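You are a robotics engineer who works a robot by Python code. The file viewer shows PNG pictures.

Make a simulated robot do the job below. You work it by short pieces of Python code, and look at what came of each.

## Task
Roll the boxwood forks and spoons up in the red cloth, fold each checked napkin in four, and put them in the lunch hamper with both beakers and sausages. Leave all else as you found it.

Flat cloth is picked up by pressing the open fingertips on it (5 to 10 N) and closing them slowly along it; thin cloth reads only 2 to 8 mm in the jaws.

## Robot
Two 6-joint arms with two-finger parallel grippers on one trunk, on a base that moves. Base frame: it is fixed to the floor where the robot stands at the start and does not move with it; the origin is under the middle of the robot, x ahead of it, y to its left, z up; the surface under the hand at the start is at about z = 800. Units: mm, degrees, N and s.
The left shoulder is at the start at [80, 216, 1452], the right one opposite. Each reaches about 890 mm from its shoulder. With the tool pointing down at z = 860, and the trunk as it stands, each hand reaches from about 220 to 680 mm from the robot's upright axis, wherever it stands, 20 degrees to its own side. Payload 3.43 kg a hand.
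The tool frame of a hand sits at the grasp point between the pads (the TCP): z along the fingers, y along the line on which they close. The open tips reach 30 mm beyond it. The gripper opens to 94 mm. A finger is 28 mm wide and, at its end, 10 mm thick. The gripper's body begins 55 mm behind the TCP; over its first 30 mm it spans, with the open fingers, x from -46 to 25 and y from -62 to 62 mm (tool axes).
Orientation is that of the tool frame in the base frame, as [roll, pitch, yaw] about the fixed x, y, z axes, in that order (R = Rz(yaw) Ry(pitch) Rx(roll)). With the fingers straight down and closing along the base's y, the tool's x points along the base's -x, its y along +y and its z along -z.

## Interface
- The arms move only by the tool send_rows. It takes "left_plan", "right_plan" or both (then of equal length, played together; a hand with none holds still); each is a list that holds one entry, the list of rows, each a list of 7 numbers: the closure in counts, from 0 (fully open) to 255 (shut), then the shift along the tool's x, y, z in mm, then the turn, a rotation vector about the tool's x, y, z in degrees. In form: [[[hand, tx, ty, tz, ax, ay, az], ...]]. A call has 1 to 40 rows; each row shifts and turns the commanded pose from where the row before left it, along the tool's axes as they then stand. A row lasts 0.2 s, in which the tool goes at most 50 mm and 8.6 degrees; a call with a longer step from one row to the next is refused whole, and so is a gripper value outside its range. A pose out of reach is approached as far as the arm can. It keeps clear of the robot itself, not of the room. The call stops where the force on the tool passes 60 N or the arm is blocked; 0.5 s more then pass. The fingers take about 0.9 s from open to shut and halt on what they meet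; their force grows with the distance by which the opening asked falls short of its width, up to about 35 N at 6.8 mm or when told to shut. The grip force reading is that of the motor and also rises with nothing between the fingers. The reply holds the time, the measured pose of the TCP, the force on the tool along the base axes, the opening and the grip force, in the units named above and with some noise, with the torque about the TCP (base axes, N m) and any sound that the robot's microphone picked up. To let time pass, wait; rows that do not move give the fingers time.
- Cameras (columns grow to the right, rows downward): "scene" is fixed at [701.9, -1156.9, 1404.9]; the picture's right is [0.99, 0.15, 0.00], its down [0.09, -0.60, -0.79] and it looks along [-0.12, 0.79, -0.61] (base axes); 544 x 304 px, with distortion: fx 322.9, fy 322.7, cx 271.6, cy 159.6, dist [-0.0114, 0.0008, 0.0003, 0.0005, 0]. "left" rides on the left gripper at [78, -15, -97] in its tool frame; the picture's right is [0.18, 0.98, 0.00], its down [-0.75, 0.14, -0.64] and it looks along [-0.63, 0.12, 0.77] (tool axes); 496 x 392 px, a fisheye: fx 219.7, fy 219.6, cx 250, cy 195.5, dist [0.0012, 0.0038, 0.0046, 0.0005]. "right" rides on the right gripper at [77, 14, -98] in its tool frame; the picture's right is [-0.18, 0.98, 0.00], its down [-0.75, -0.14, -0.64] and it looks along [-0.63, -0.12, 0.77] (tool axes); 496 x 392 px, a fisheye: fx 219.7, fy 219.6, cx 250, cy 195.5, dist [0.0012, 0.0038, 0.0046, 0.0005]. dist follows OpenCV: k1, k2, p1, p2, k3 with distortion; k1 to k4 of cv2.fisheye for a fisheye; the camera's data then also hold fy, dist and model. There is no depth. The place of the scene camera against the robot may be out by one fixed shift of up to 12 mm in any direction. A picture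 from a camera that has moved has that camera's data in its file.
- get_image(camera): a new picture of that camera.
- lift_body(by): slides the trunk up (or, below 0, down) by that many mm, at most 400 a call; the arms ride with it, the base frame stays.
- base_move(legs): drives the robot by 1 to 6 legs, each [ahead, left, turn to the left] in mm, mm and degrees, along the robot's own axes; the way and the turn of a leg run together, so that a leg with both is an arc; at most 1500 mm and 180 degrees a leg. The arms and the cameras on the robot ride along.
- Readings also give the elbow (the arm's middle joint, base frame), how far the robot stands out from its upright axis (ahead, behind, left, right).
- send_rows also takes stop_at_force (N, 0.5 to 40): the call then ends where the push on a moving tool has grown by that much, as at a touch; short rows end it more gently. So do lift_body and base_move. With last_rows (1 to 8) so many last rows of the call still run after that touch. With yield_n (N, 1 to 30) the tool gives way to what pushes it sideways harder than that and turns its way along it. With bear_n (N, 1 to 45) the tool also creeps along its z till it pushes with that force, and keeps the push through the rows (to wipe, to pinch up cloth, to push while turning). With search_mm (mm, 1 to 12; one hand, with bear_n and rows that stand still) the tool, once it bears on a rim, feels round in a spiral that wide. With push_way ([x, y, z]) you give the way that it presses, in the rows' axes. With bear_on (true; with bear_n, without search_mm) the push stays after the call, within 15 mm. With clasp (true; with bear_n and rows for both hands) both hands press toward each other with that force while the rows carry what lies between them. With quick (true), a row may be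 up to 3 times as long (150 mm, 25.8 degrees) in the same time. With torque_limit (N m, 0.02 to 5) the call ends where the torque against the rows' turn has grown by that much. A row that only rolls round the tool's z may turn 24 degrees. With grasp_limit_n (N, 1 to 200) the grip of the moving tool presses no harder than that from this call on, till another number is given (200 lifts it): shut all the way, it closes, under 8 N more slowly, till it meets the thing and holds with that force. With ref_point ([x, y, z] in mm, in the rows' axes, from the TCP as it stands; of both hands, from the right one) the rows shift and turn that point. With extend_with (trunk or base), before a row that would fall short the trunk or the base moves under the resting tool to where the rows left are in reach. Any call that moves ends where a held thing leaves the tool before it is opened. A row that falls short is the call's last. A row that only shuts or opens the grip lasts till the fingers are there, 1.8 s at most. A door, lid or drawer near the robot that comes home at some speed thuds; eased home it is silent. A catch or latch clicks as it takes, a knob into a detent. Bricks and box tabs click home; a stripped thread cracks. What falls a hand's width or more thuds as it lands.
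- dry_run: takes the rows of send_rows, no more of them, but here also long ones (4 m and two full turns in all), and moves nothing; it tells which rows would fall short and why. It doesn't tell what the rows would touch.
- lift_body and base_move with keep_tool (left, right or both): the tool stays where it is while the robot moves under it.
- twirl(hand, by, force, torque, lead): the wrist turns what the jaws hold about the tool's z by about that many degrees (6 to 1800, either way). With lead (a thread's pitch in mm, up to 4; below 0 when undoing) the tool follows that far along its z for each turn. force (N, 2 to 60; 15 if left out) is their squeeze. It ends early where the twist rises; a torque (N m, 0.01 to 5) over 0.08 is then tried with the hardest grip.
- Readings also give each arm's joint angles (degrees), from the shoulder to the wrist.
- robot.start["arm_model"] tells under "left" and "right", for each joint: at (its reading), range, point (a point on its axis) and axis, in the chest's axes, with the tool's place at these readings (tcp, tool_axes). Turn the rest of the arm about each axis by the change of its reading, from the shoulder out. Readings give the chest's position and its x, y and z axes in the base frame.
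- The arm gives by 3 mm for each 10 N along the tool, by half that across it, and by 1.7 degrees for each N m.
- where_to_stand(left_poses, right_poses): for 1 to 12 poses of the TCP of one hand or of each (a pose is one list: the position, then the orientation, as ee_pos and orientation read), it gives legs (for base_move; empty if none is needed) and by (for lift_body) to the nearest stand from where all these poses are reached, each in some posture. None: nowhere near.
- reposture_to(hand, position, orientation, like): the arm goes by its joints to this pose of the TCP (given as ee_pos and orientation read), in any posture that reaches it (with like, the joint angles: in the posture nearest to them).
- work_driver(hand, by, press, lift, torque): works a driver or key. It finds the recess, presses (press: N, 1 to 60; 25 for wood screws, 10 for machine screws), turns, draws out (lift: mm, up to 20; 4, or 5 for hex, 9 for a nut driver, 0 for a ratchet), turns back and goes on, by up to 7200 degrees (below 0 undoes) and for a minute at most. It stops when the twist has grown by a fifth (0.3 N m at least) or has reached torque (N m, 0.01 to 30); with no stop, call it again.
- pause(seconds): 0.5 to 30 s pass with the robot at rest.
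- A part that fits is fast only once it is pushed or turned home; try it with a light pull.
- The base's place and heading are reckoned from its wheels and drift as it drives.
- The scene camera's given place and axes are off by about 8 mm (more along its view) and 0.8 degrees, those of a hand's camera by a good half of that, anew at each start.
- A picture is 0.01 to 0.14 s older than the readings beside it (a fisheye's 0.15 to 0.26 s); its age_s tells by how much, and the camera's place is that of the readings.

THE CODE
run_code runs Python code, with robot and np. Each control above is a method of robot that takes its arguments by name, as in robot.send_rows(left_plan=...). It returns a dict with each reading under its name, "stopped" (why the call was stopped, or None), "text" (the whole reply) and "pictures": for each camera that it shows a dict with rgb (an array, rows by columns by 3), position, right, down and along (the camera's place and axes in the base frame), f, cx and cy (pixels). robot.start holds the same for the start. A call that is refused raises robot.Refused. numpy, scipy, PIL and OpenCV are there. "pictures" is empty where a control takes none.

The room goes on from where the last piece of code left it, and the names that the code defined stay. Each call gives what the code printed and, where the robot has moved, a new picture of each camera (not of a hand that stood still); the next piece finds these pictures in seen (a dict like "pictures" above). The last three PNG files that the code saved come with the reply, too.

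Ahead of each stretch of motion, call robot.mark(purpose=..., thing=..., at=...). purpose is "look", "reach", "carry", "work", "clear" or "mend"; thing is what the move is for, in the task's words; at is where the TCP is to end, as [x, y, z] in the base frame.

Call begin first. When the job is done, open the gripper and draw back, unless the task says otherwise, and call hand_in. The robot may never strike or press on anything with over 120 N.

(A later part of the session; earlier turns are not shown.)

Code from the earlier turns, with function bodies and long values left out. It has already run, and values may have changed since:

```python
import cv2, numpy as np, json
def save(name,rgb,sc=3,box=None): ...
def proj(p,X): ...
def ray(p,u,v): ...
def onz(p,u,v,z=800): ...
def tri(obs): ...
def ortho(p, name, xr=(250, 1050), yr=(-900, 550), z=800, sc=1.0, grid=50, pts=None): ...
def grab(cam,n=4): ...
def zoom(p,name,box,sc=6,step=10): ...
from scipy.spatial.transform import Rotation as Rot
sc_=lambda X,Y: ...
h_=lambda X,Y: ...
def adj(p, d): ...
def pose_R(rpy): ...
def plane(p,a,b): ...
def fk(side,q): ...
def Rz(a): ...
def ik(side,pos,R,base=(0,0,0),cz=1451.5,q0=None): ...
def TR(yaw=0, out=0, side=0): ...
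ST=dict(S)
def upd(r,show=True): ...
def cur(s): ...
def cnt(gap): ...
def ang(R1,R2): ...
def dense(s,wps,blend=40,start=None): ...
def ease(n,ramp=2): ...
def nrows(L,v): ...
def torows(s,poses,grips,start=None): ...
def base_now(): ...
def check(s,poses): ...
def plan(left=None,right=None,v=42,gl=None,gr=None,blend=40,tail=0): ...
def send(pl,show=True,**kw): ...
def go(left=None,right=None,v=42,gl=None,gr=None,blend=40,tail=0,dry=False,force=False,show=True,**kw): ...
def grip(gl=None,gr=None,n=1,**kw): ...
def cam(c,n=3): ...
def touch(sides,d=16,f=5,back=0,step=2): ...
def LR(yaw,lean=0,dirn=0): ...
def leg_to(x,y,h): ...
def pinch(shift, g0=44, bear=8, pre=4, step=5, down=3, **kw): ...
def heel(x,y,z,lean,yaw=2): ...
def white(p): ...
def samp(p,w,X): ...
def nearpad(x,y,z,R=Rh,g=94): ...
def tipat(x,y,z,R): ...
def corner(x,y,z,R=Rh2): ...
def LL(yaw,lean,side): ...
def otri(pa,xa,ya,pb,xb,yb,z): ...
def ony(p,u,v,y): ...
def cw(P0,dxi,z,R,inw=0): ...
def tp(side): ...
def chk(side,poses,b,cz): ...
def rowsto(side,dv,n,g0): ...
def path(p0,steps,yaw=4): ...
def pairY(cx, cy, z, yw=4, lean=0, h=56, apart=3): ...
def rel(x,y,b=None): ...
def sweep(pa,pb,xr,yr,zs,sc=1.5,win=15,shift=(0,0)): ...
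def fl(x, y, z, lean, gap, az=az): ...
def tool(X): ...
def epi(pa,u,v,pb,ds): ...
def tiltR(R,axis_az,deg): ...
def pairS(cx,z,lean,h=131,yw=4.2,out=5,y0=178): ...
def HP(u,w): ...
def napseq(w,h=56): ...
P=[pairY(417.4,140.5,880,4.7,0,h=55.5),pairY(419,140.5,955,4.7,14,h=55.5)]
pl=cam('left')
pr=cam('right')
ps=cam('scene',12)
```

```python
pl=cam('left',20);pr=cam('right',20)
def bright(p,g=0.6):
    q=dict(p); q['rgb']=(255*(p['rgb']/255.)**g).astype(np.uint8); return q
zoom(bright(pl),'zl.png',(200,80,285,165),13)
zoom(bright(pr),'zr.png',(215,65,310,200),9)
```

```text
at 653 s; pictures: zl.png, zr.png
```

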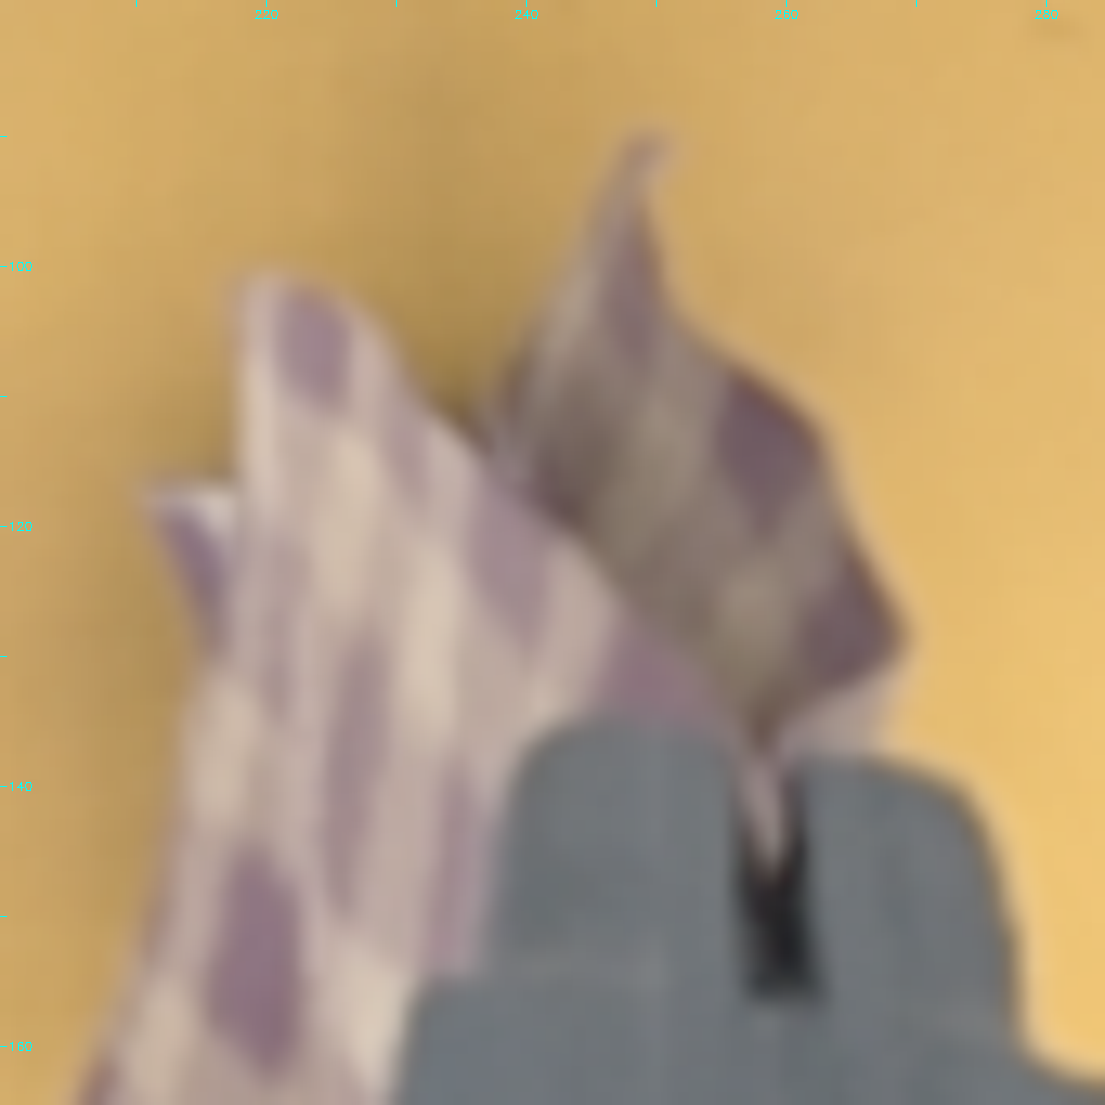

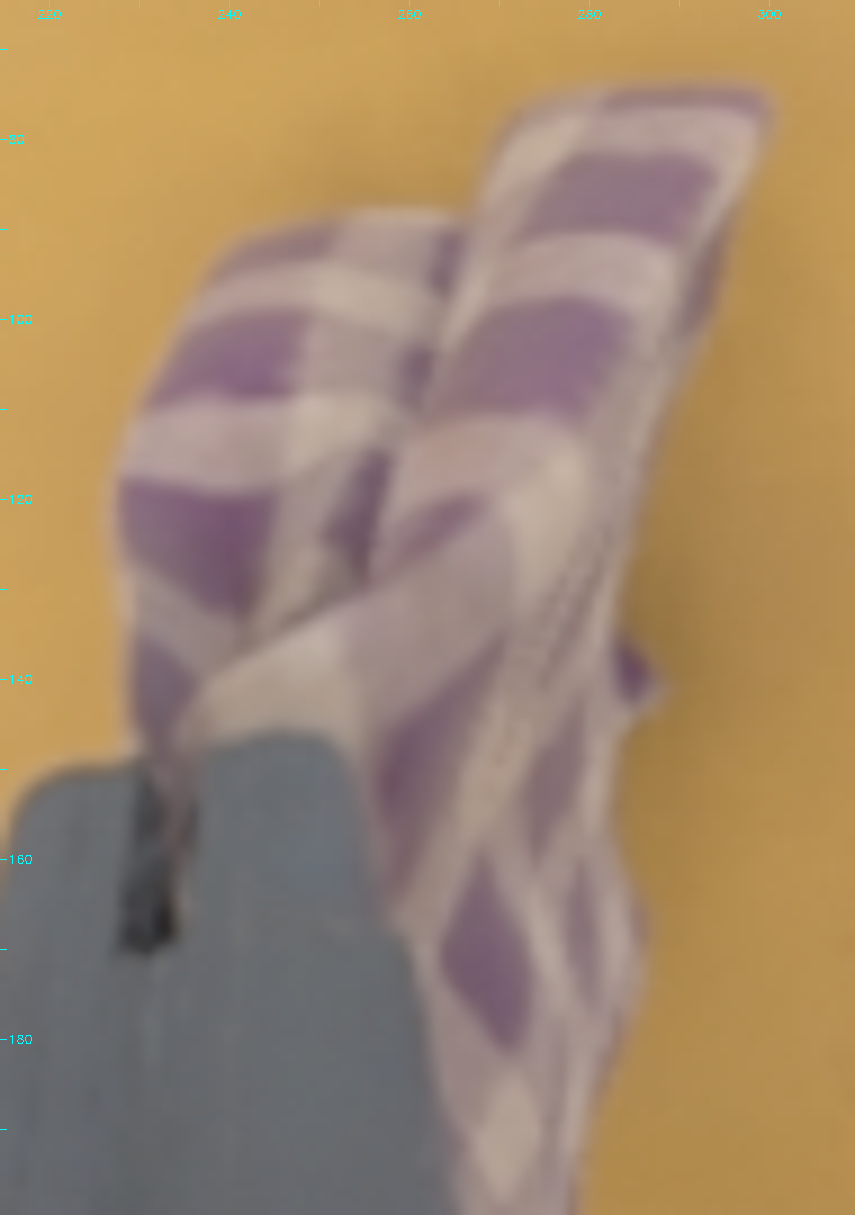

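```python
def pairT(xr,yr,zr,tilt,lean,yw=4.7,h=55.5):
    # right fingertip at (xr,yr,zr); the crease runs to the left hand, dipping by tilt
    L,R=pairY(0,0,0,yw,0,h=h)
    tL=L[0]+L[1]@[0,0,30]; tR=R[0]+R[1]@[0,0,30]
    a=np.radians(yw); ex=np.array([np.cos(a),np.sin(a),0]); ey=np.array([-np.sin(a),np.cos(a),0])
    Q=Rot.from_rotvec(-ex*np.radians(tilt)).as_matrix()
    d=Q@ey
    Q2=Rot.from_rotvec(-d*np.radians(lean)).as_matrix()@Q
    o=np.array([xr,yr,zr])
    return tipat(*(o+Q@(tL-tR)),Q2@L[1]),tipat(*o,Q2@R[1])
b,cz=base_now()
for ln in (10,18,25):
    P=[pairT(430,70,1010,22,ln),pairT(440,45,1050,48,ln)]
    print(ln,chk('left',[p[0] for p in P],b,cz),chk('right',[p[1] for p in P],b,cz),[np.round(p[0]+p[1]@[0,0,30]) for p in P[1]],np.round(P[1][0][0]+P[1][0][1]@[0,0,-210]))
P=[pairT(430,70,1010,22,20),pairT(440,45,1050,48,20)]
go(left=[p[0] for p in P],right=[p[1] for p in P],v=26,dry=True)
```

```text
10 [(121, -101, 0.0), (111, -88, 0.0)] [(120, -114, 47.3), (111, -114, 85.8)] [array([434., 119., 968.]), array([ 440.,   45., 1050.])] [ 377.  299. 1116.]
18 [(125, -92, 0.0), (114, -79, 0.0)] [(122, -114, 27.1), (114, -114, 63.7)] [array([434., 119., 968.]), array([ 440.,   45., 1050.])] [ 346.  290. 1111.]
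25 [(127, -82, 0.0), (117, -69, 0.0)] [(123, -114, 9.2), (115, -114, 44.3)] [array([434., 119., 968.]), array([ 440.,   45., 1050.])] [ 319.  280. 1104.]
ik left worst 0 [-10.  -12.9   0.  115.6  47.5 -76.5 -79.3] elbow z 1069.0 rows 13
ik right worst 58.2 [ -48.6    1.7    0.   114.4  -56.9 -114.   -75.4] elbow z 1069.0 rows 13
right hand would fall short: row 5, 6, 7, 8, 9, 10, 11, 12 (row 5: joint 5 at its end (1 is at the shoulder); short by 9.0 mm and 3.0 degrees; no clear posture reaches the last pose from here; it does with the base 0.0 mm ahead and 200.0 to the left; it does with the tool turned by [2.0, -21.0, 21.0] degrees about the base axes; with extend_with the robot looks for a place from which the rows are in reach)
at 653 s; pictures: scene
```

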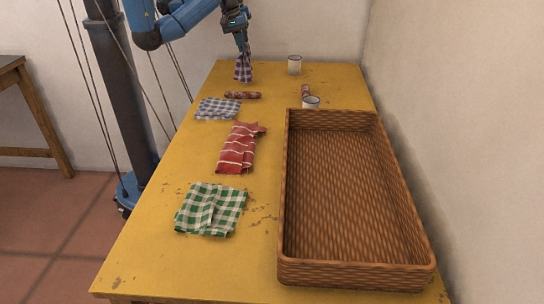

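```python
def pairU(xr,yr,zr,tilt,tr,lean,yw):
    L,_=pairT(xr,yr,zr,tilt,lean*0.5,yw); _,R=pairT(xr,yr,zr,tr,lean,yw); return L,R
for yw_,tr,ln in ((4.7,10,30),(25,18,30),(40,25,28),(55,35,22),(70,42,12)):
    P=[pairU(450,70,1000,22,tr/2,ln*0.8,(yw_+4.7)/2),pairU(480,60,1045,48,tr,ln,yw_)]
    print(yw_,tr,ln,chk('left',[p[0] for p in P],b,cz),chk('right',[p[1] for p in P],b,cz),[np.round(p[0]+p[1]@[0,0,30]) for p in P[1]])
    go(left=[p[0] for p in P],right=[p[1] for p in P],v=30,dry=True)
```

```text
4.7 10 30 [(118, -97, 0.0), (106, -83, 0.0)] [(128, -106, 0.0), (130, -109, 0.0)] [array([474., 134., 963.]), array([ 480.,   60., 1045.])]
ik left worst 0 [ -6.7  -3.3   0.  106.3  49.4 -83.9 -81.1] elbow z 1069.0 rows 11
ik right worst 0 [ -35.3   -0.4    0.   130.6  -25.8 -109.   -63.8] elbow z 1069.0 rows 11
every row is in reach
25 18 30 [(123, -93, 0.0), (118, -64, 0.0)] [(128, -105, 0.0), (133, -103, 0.0)] [array([449., 127., 963.]), array([ 480.,   60., 1045.])]
ik left worst 0 [-14.8 -16.2   0.  118.2  37.4 -64.  -61. ] elbow z 1069.0 rows 12
ik right worst 0 [ -34.3   -3.8    0.   133.1  -23.4 -103.5  -84.9] elbow z 1069.0 rows 12
every row is in reach
40 25 28 [(125, -91, 0.0), (122, -50, 0.0)] [(128, -105, 0.0), (134, -100, 0.0)] [array([432., 117., 963.]), array([ 480.,   60., 1045.])]
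ik left worst 0 [-27.5 -22.3   0.  122.8  17.4 -50.6 -33.5] elbow z 1069.0 rows 13
ik right worst 0 [ -33.9   -5.8    0.   134.3  -22.2 -100.  -100.5] elbow z 1069.0 rows 13
every row is in reach
55 35 22 [(127, -90, 0.0), (124, -49, 0.0)] [(126, -110, 0.0), (133, -97, 0.0)] [array([419., 103., 963.]), array([ 480.,   60., 1045.])]
ik left worst 0 [-42.4 -23.6   0.  124.   -9.5 -49.3   2.6] elbow z 1069.0 rows 15
ik right worst 0 [ -36.4   -7.     0.   133.8  -26.6  -97.6 -114.5] elbow z 1069.0 rows 15
every row is in reach
70 42 12 [(128, -91, 0.0), (122, -57, 0.0)] [(122, -114, 6.8), (132, -97, 0.0)] [array([410.,  85., 963.]), array([ 480.,   60., 1045.])]
ik left worst 0 [-54.4 -21.2   0.  122.7 -27.4 -57.4  30.2] elbow z 1069.0 rows 17
ik right worst 3.4 [ -39.1   -7.2    0.   132.7  -31.3  -97.  -125.6] elbow z 1069.0 rows 17
every row is in reach
at 653 s; pictures: scene
```

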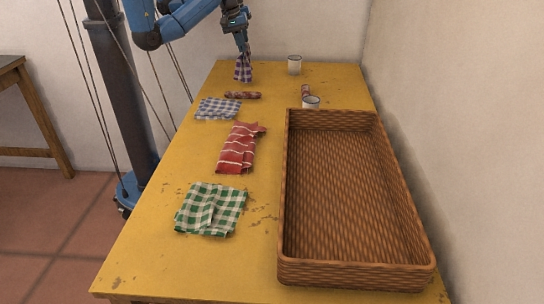

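```python
robot.mark(purpose='mend',thing='purple checked napkin',at=[480,60,1070])
yw_,tr,ln=48,31,24
P=[pairU(450,70,1000,22,tr/2,ln*0.85,(yw_+4.7)/2),pairU(480,60,1045,50,tr,ln,yw_)]
go(left=[p[0] for p in P],right=[p[1] for p in P],v=30,tail=3)
ps=cam('scene',8);pl=cam('left',6);pr=cam('right',6)
zoom(ps,'z1.png',(210,10,300,95),12)
zoom(bright(pl,0.8),'zl.png',(120,0,370,230),4);zoom(bright(pr,0.8),'zr.png',(130,20,400,250),4)
```

```text
t 656.9 stopped None
  left [405.1, 118.9, 977.3] [166.9, 53.0, 136.5] F [-2.8, 3.6, 2.0] gap 1.9 35.0
  right [461.6, 60.4, 1068.8] [-156.5, -28.5, -40.6] F [-2.0, -1.5, -1.7] gap 2.9 8.7
  > left joints allow a turn about the tool's z of: [150.0, -190.0]
  > right joints allow a turn about the tool's z of: [280.0, -60.0]
  > stops so far: 2
at 658 s; pictures: scene, right, left, z1.png, zl.png, zr.png
```

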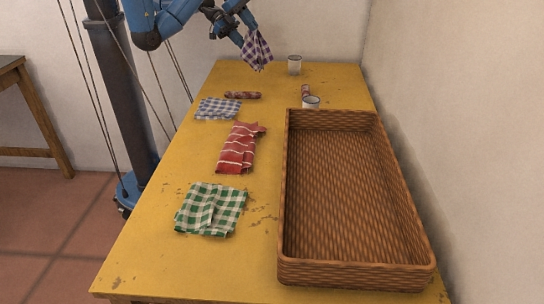

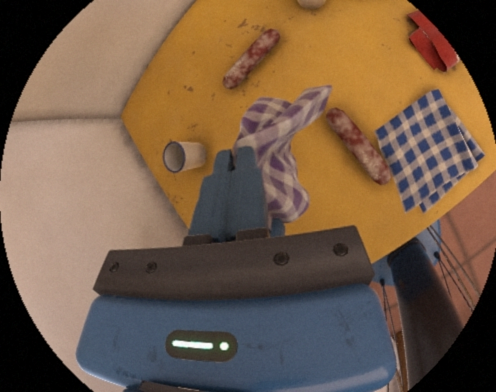

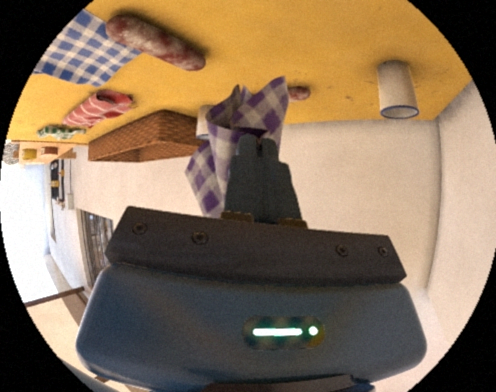

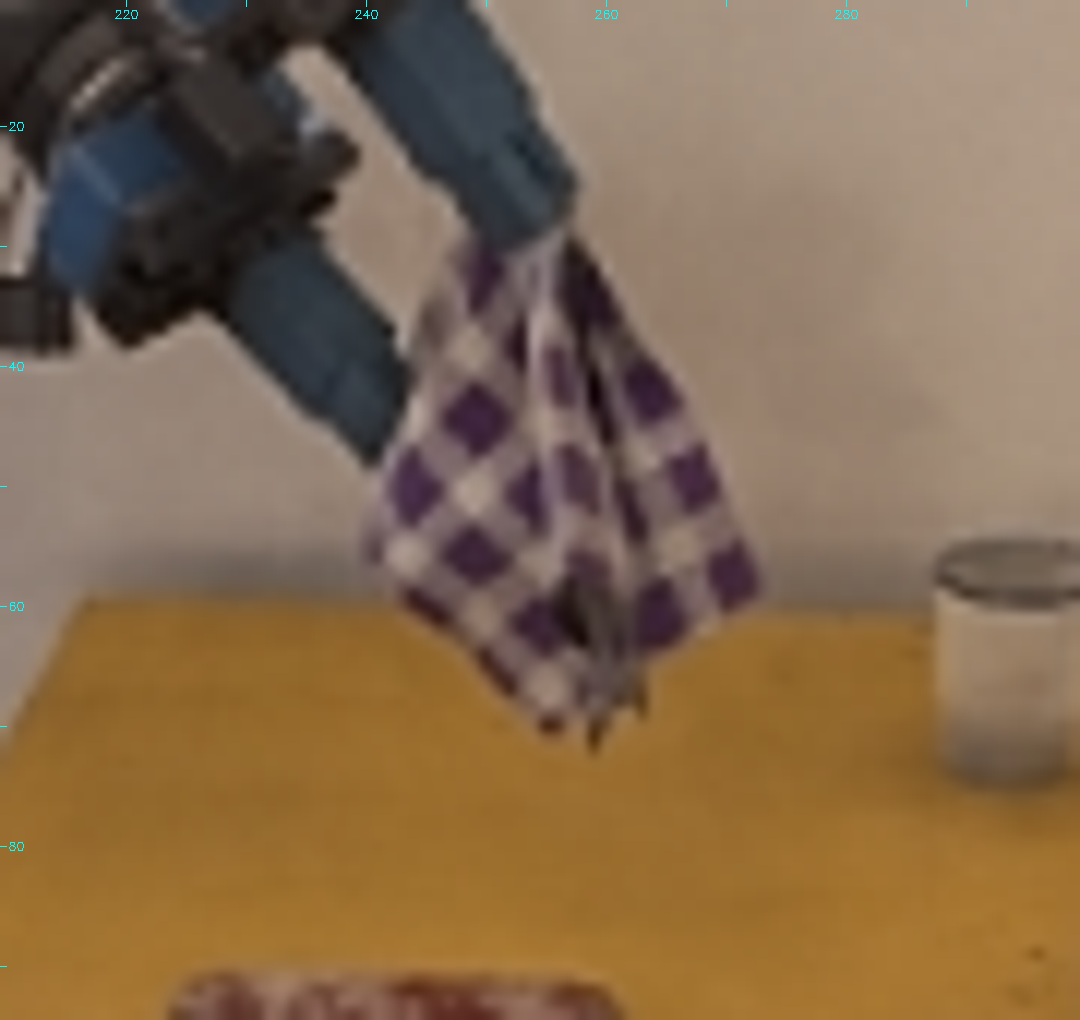

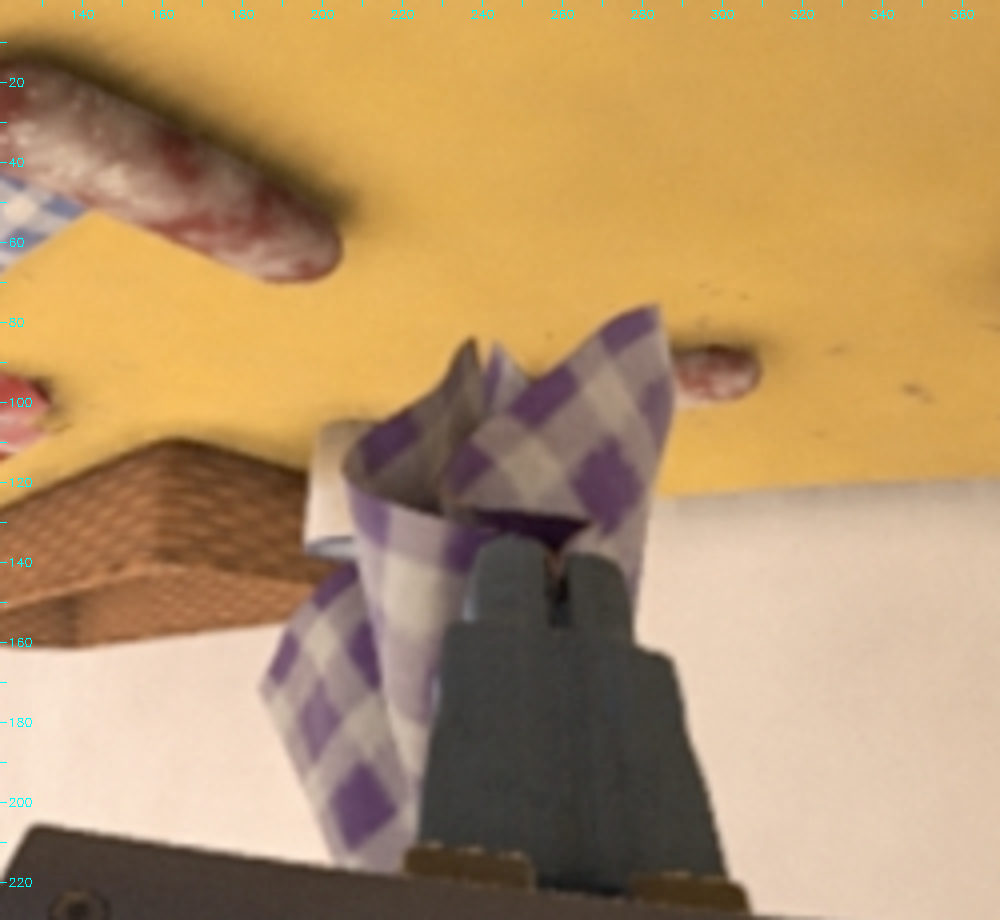

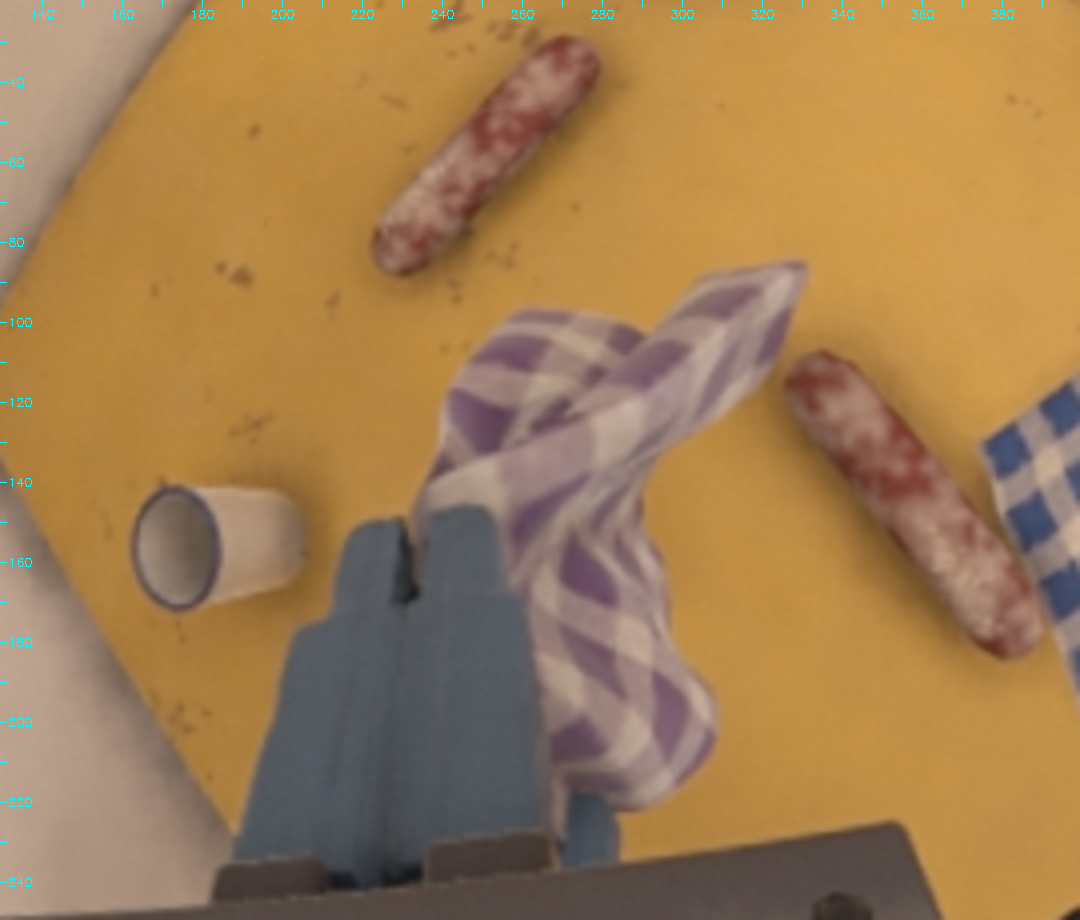

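```python
robot.mark(purpose='mend',thing='purple checked napkin',at=[480,80,1070])
P=[pairU(480,75,1045,20,12,27,35)]
go(left=[p[0] for p in P],right=[p[1] for p in P],v=24,tail=3)
ps=cam('scene',8);pl=cam('left',6);pr=cam('right',6)
zoom(ps,'z1.png',(210,5,300,90),12)
zoom(bright(pl,0.8),'zl.png',(120,0,370,230),4);zoom(bright(pr,0.8),'zr.png',(130,20,400,250),4)
```

```text
t 660.2 stopped None
  left [407.7, 166.2, 1034.2] [166.0, 23.0, 124.5] F [-0.2, -0.4, 0.6] gap 1.9 35.2
  right [467.2, 70.3, 1071.6] [-153.3, -9.5, -53.5] F [-1.6, -4.4, 1.4] gap 2.9 8.6
  > left joints allow a turn about the tool's z of: [130.0, -200.0]
  > right joints allow a turn about the tool's z of: [260.0, -70.0]
  > stops so far: 2
at 660 s; pictures: scene, right, left, z1.png, zl.png, zr.png
```

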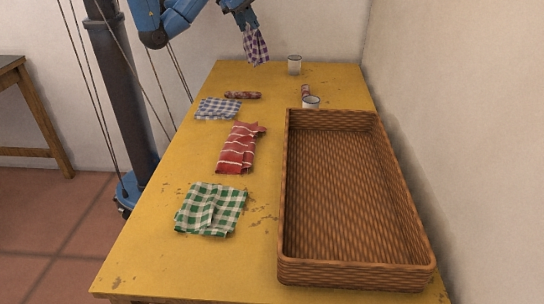

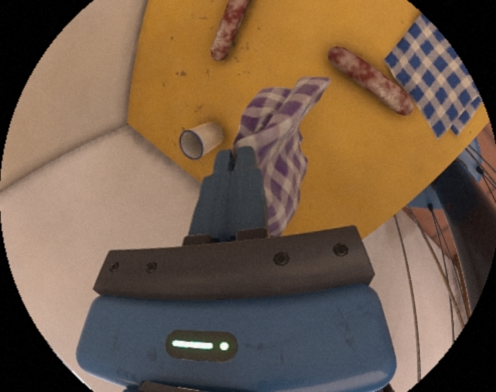

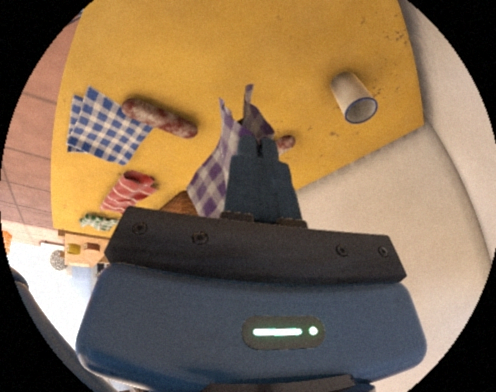

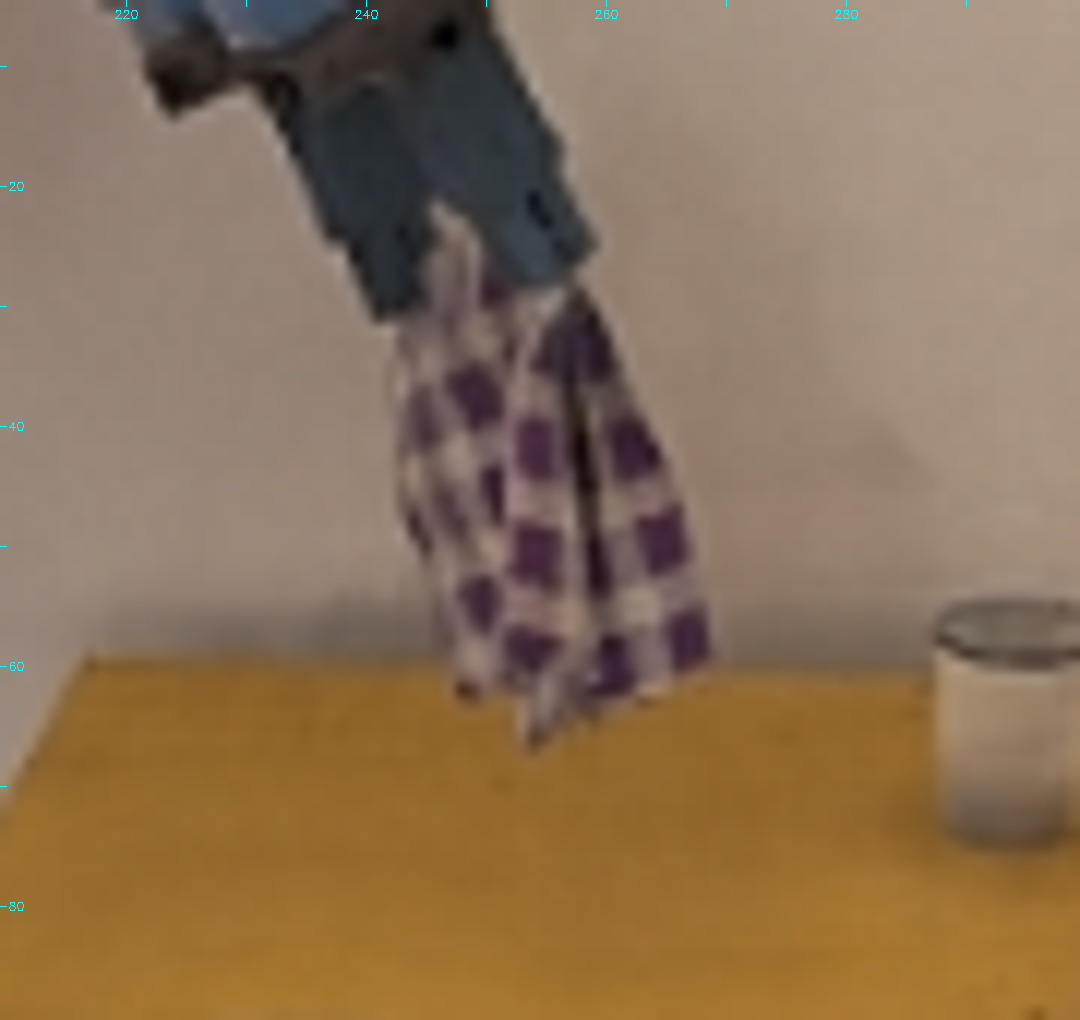

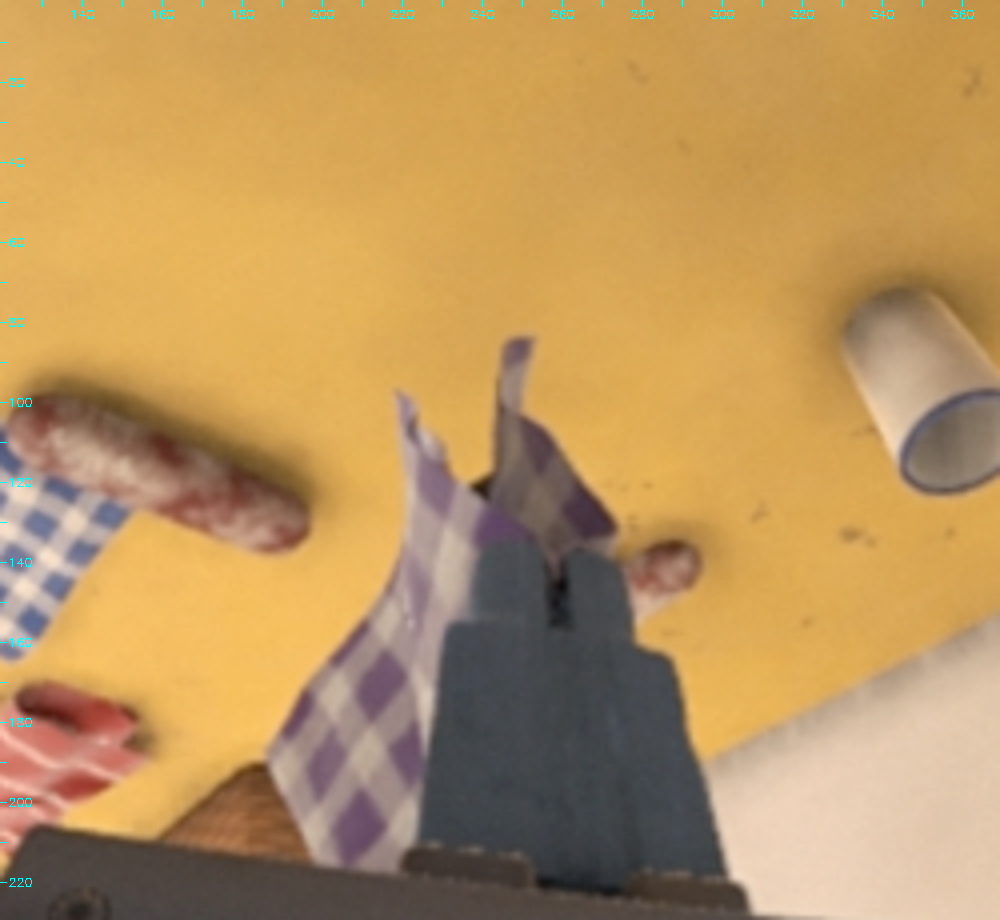

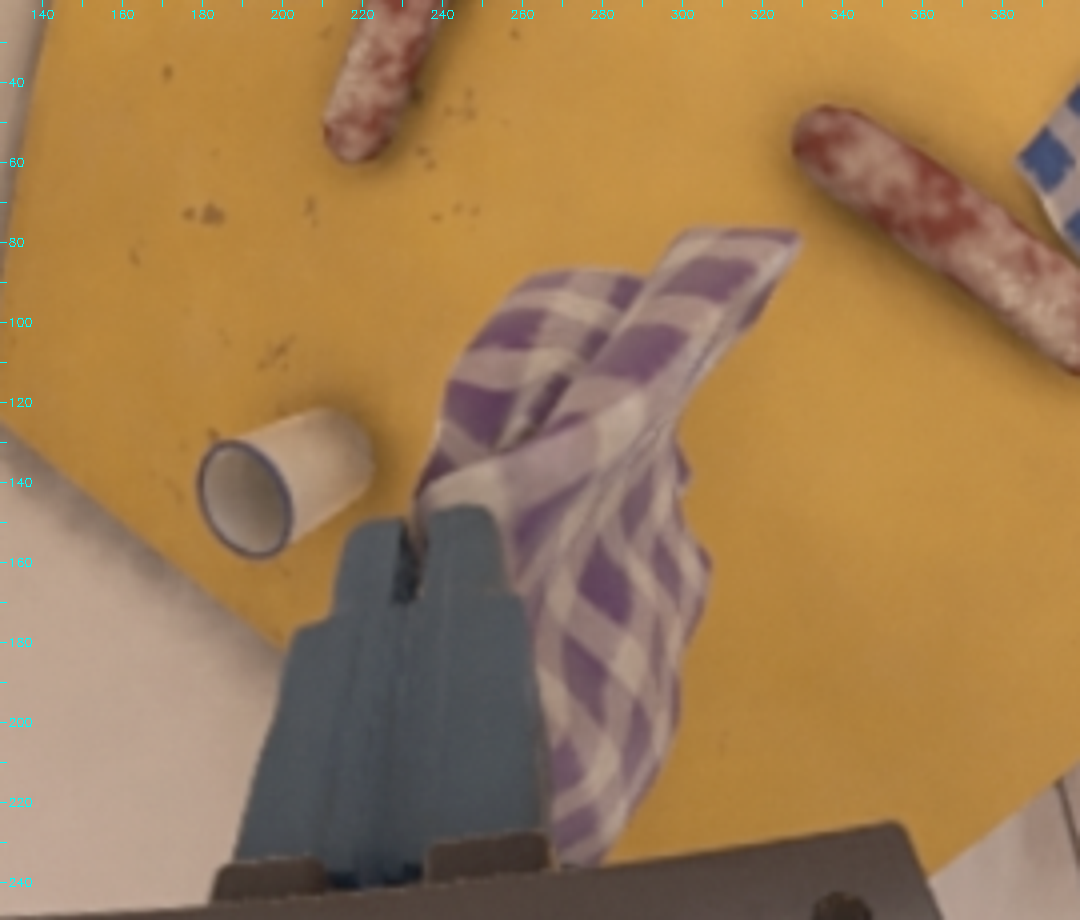

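```python
robot.mark(purpose='carry',thing='purple checked napkin',at=[575,-405,1000])
b,cz=base_now()
c=rel(465,0)
def pairV(cx,cy,z,yw,lean,tilt,h=55.5):
    L,R=pairY(cx,cy,z,yw,lean,h=h*np.cos(np.radians(tilt)))
    dz=h*np.sin(np.radians(tilt))
    tL=L[0]+L[1]@[0,0,30]
    return tipat(tL[0],tL[1],tL[2]-dz,tiltR(L[1],yw-90,tilt)),(R[0]+[0,0,dz],R[1])
P=[pairV(c[0],c[1],1095,b[2],35,10)]
print(chk('left',[p[0] for p in P],b,cz),chk('right',[p[1] for p in P],b,cz))
go(left=[p[0] for p in P],right=[p[1] for p in P],v=26,dry=True)
go(left=[p[0] for p in P],right=[p[1] for p in P],v=26)
upd(robot.base_move(legs=[leg_to(112,-440,4.2)]))
print(base_now(),tp('left'),tp('right'))
ps=cam('scene',6);pl=cam('left',4);pr=cam('right',4)
ortho(pl,'ol.png',(560,1000),(-700,-150),880,2,25)
ortho(pr,'or.png',(560,1000),(-850,-300),880,2,25)
ortho(ps,'os.png',(560,1000),(-850,-150),880,1.6,25)
```

```text
[(137, -98, 0.0)] [(136, -107, 0.0)]
ik left worst 0 [-24.7  -1.4   0.  137.2  -3.7 -98.8 -64.8] elbow z 1069.0 rows 8
ik right worst 0 [ -30.7    3.9    0.   136.8  -15.  -107.7  -69.1] elbow z 1070.0 rows 8
every row is in reach
t 662.4 stopped None
  left [460.0, 198.8, 1109.1] [145.2, 12.5, 100.4] F [-1.5, 0.9, -0.3] gap 1.9 35.4
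  right [483.9, 84.8, 1129.3] [-145.3, 2.5, -76.0] F [-0.6, -3.1, -0.3] gap 2.9 8.2
  > left joints allow a turn about the tool's z of: [100.0, -230.0]
  > right joints allow a turn about the tool's z of: [240.0, -100.0]
  > stops so far: 2
t 665.9 stopped None
  left [551.4, -352.4, 1108.9] [145.2, 12.6, 92.0] F [0.0, 0.2, 0.7] gap 1.9 34.9
  right [558.0, -468.5, 1129.4] [-145.3, 2.4, -84.5] F [-0.4, -2.3, -1.3] gap 2.9 9.3
  > stops so far: 2
([105.9, -439.4, 3.3], 1433.4) [ 568.6985216  -357.17304242 1084.85880168] [ 574.9007674  -465.83502966 1104.75731357]
at 668 s; pictures: scene, right, left, ol.png, or.png, os.png
```

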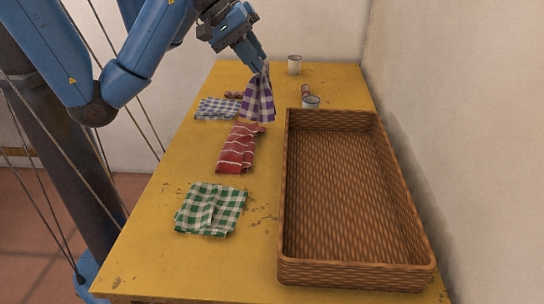

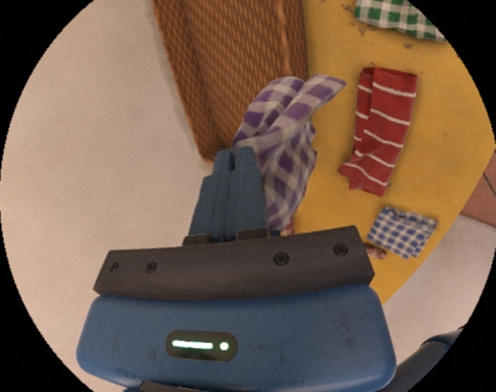

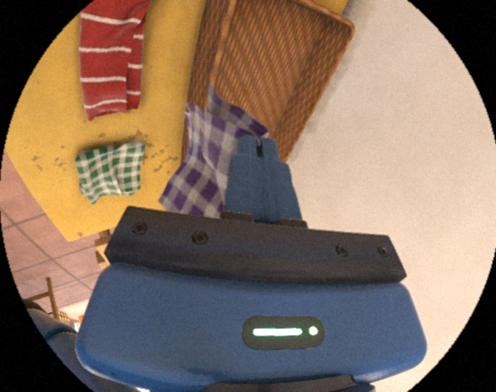

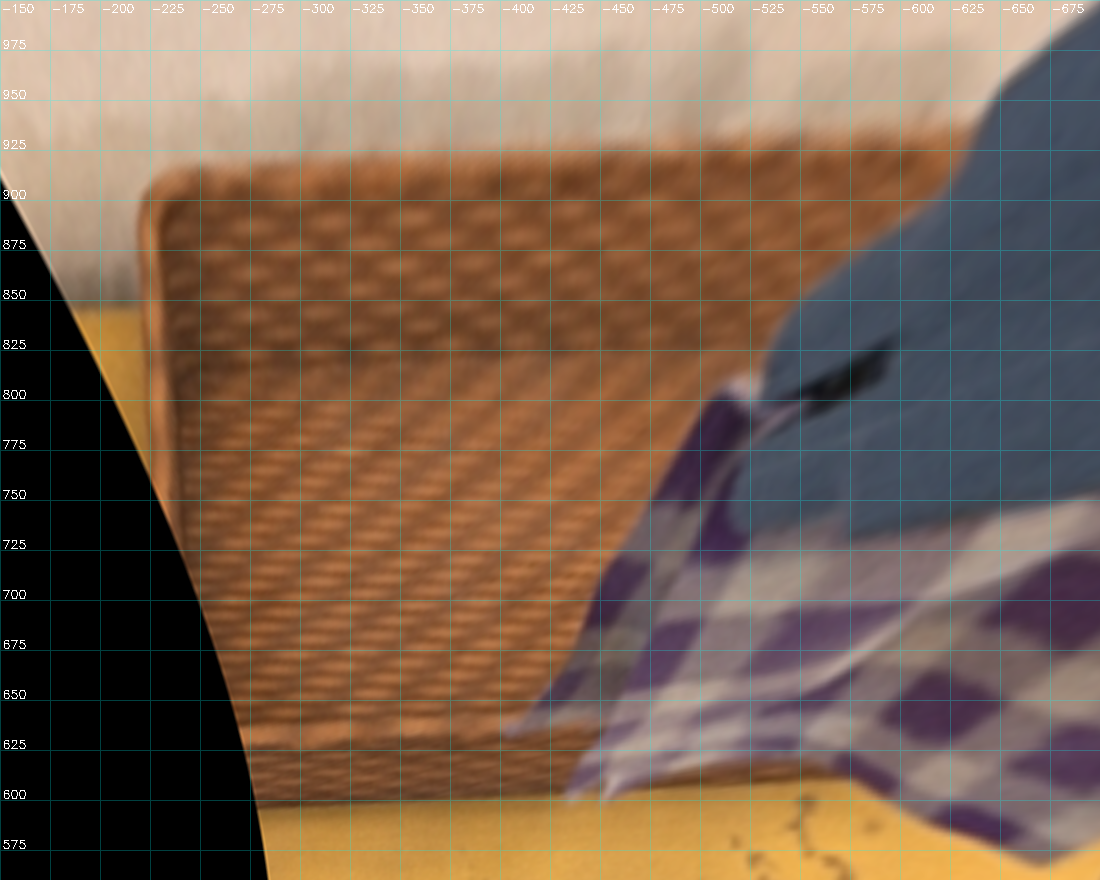

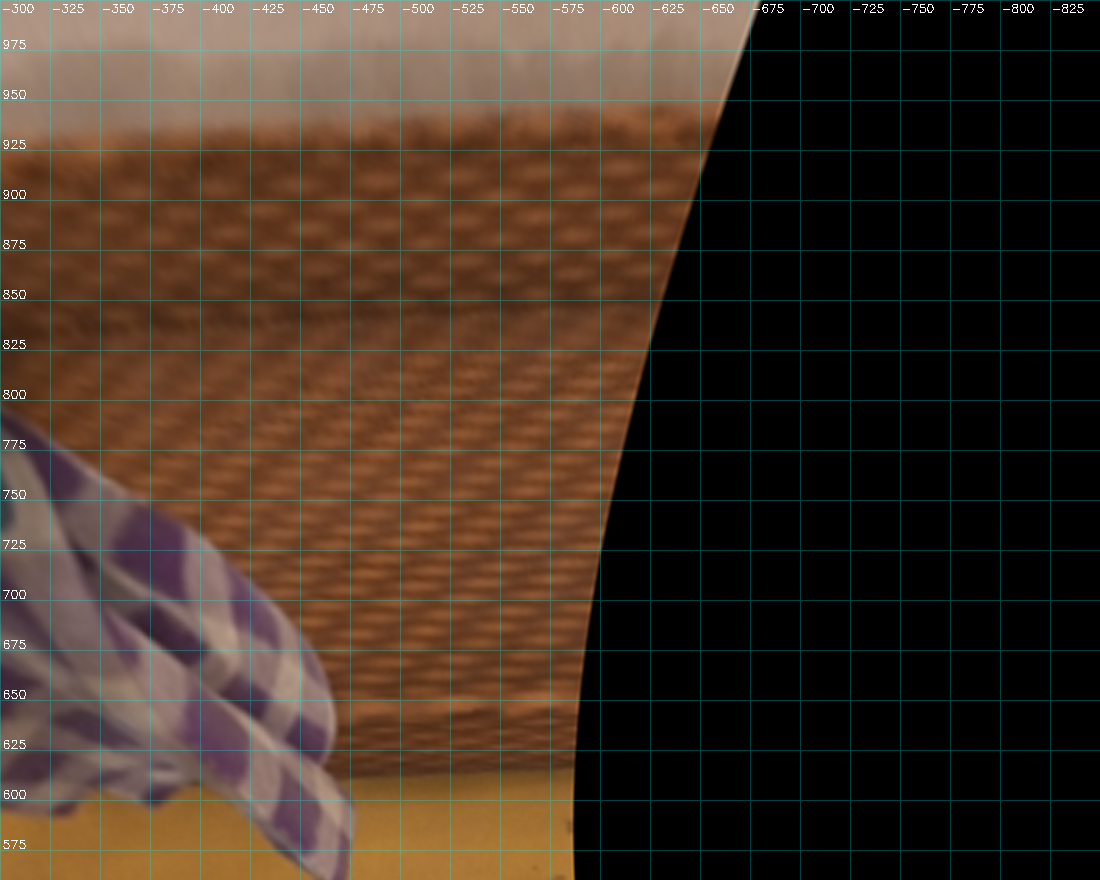

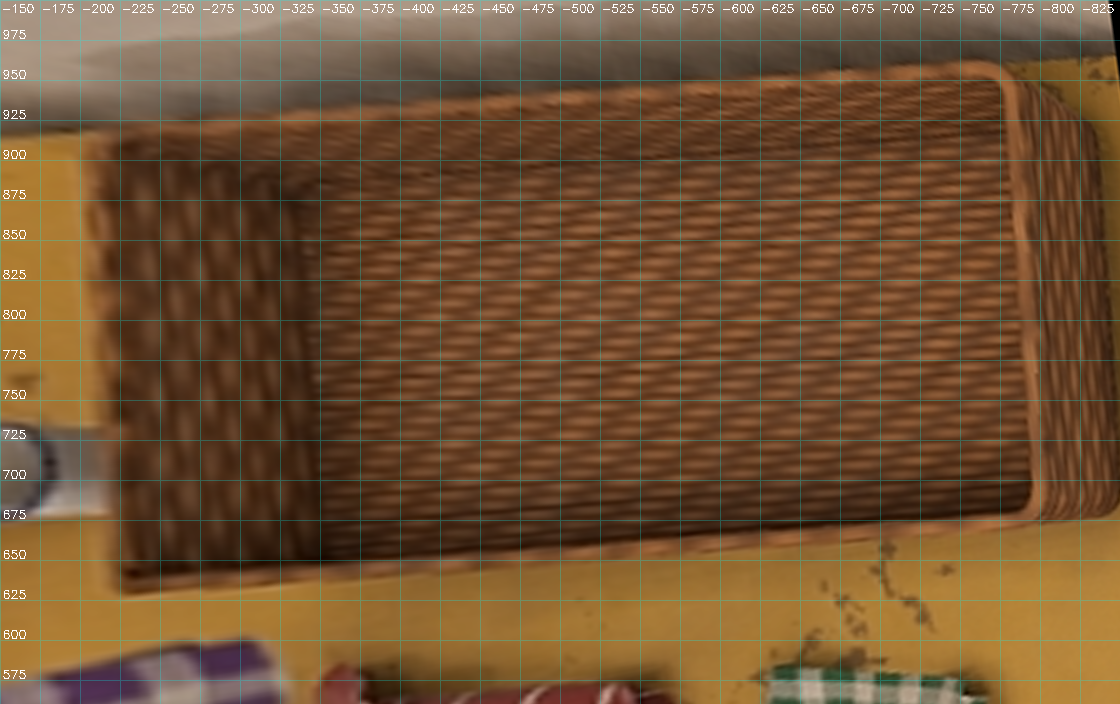

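```python
def HP(u,w):
    a=np.radians(4.0); return np.array([637,-244.])+u*np.array([np.cos(a),np.sin(a)])+w*np.array([np.sin(a),-np.cos(a)])
robot.mark(purpose='carry',thing='purple checked napkin',at=[800,-395,850])
upd(robot.lift_body(by=-125))
w=163
P=[pairV(*HP(u,w),z,4,ln,tl) for u,z,ln,tl in [(-25,962,33,10),(20,948,30,10),(85,895,24,8),(130,843,21,3),(160,824,20,0)]]
b,cz=base_now();print(chk('left',[p[0] for p in P],b,cz),chk('right',[p[1] for p in P],b,cz))
go(left=[p[0] for p in P],right=[p[1] for p in P],v=18,blend=20,dry=True)
go(left=[p[0] for p in P],right=[p[1] for p in P],v=18,blend=20,tail=1)
ps=cam('scene',6);pl=cam('left',4);pr=cam('right',4)
zoom(ps,'z1.png',(260,90,400,220),8)
ortho(pl,'ol.png',(600,900),(-540,-240),812,3,25)
ortho(pr,'or.png',(600,900),(-540,-240),812,3,25)
```

```text
t 669.8 stopped None
  left [552.1, -354.1, 983.9] [145.2, 12.5, 92.0] F [0.3, 0.3, 0.8] gap 1.9 34.6
  right [558.3, -470.1, 1004.6] [-145.3, 2.4, -84.5] F [-3.3, -2.3, 0.6] gap 2.9 8.2
  > stops so far: 2
[(127, -98, 0.0), (117, -97, 0.0), (95, -91, 0.0), (75, -83, 0.0), (62, -78, 0.0)] [(126, -105, 0.0), (116, -103, 0.0), (95, -95, 0.0), (75, -84, 0.0), (61, -77, 0.0)]
ik left worst 0 [-15.   35.8   0.   62.3  -2.5 -78.  -74.8] elbow z 946.0 rows 19
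ik right worst 0 [-15.5  36.4   0.   61.2  -2.1 -77.5 -75.7] elbow z 951.0 rows 19
every row is in reach
t 674.5 stopped None
  left [793.5, -339.2, 852.3] [159.9, 2.8, 93.1] F [-1.1, 0.8, 1.2] gap 1.9 35.2
  right [801.4, -453.2, 851.7] [-159.9, 2.8, -85.0] F [-0.8, -2.9, 0.9] gap 2.9 9.0
  > left joints allow a turn about the tool's z of: [90.0, -240.0]
  > right joints allow a turn about the tool's z of: [240.0, -90.0]
  > stops so far: 2
at 674 s; pictures: scene, right, left, z1.png, ol.png, or.png
```

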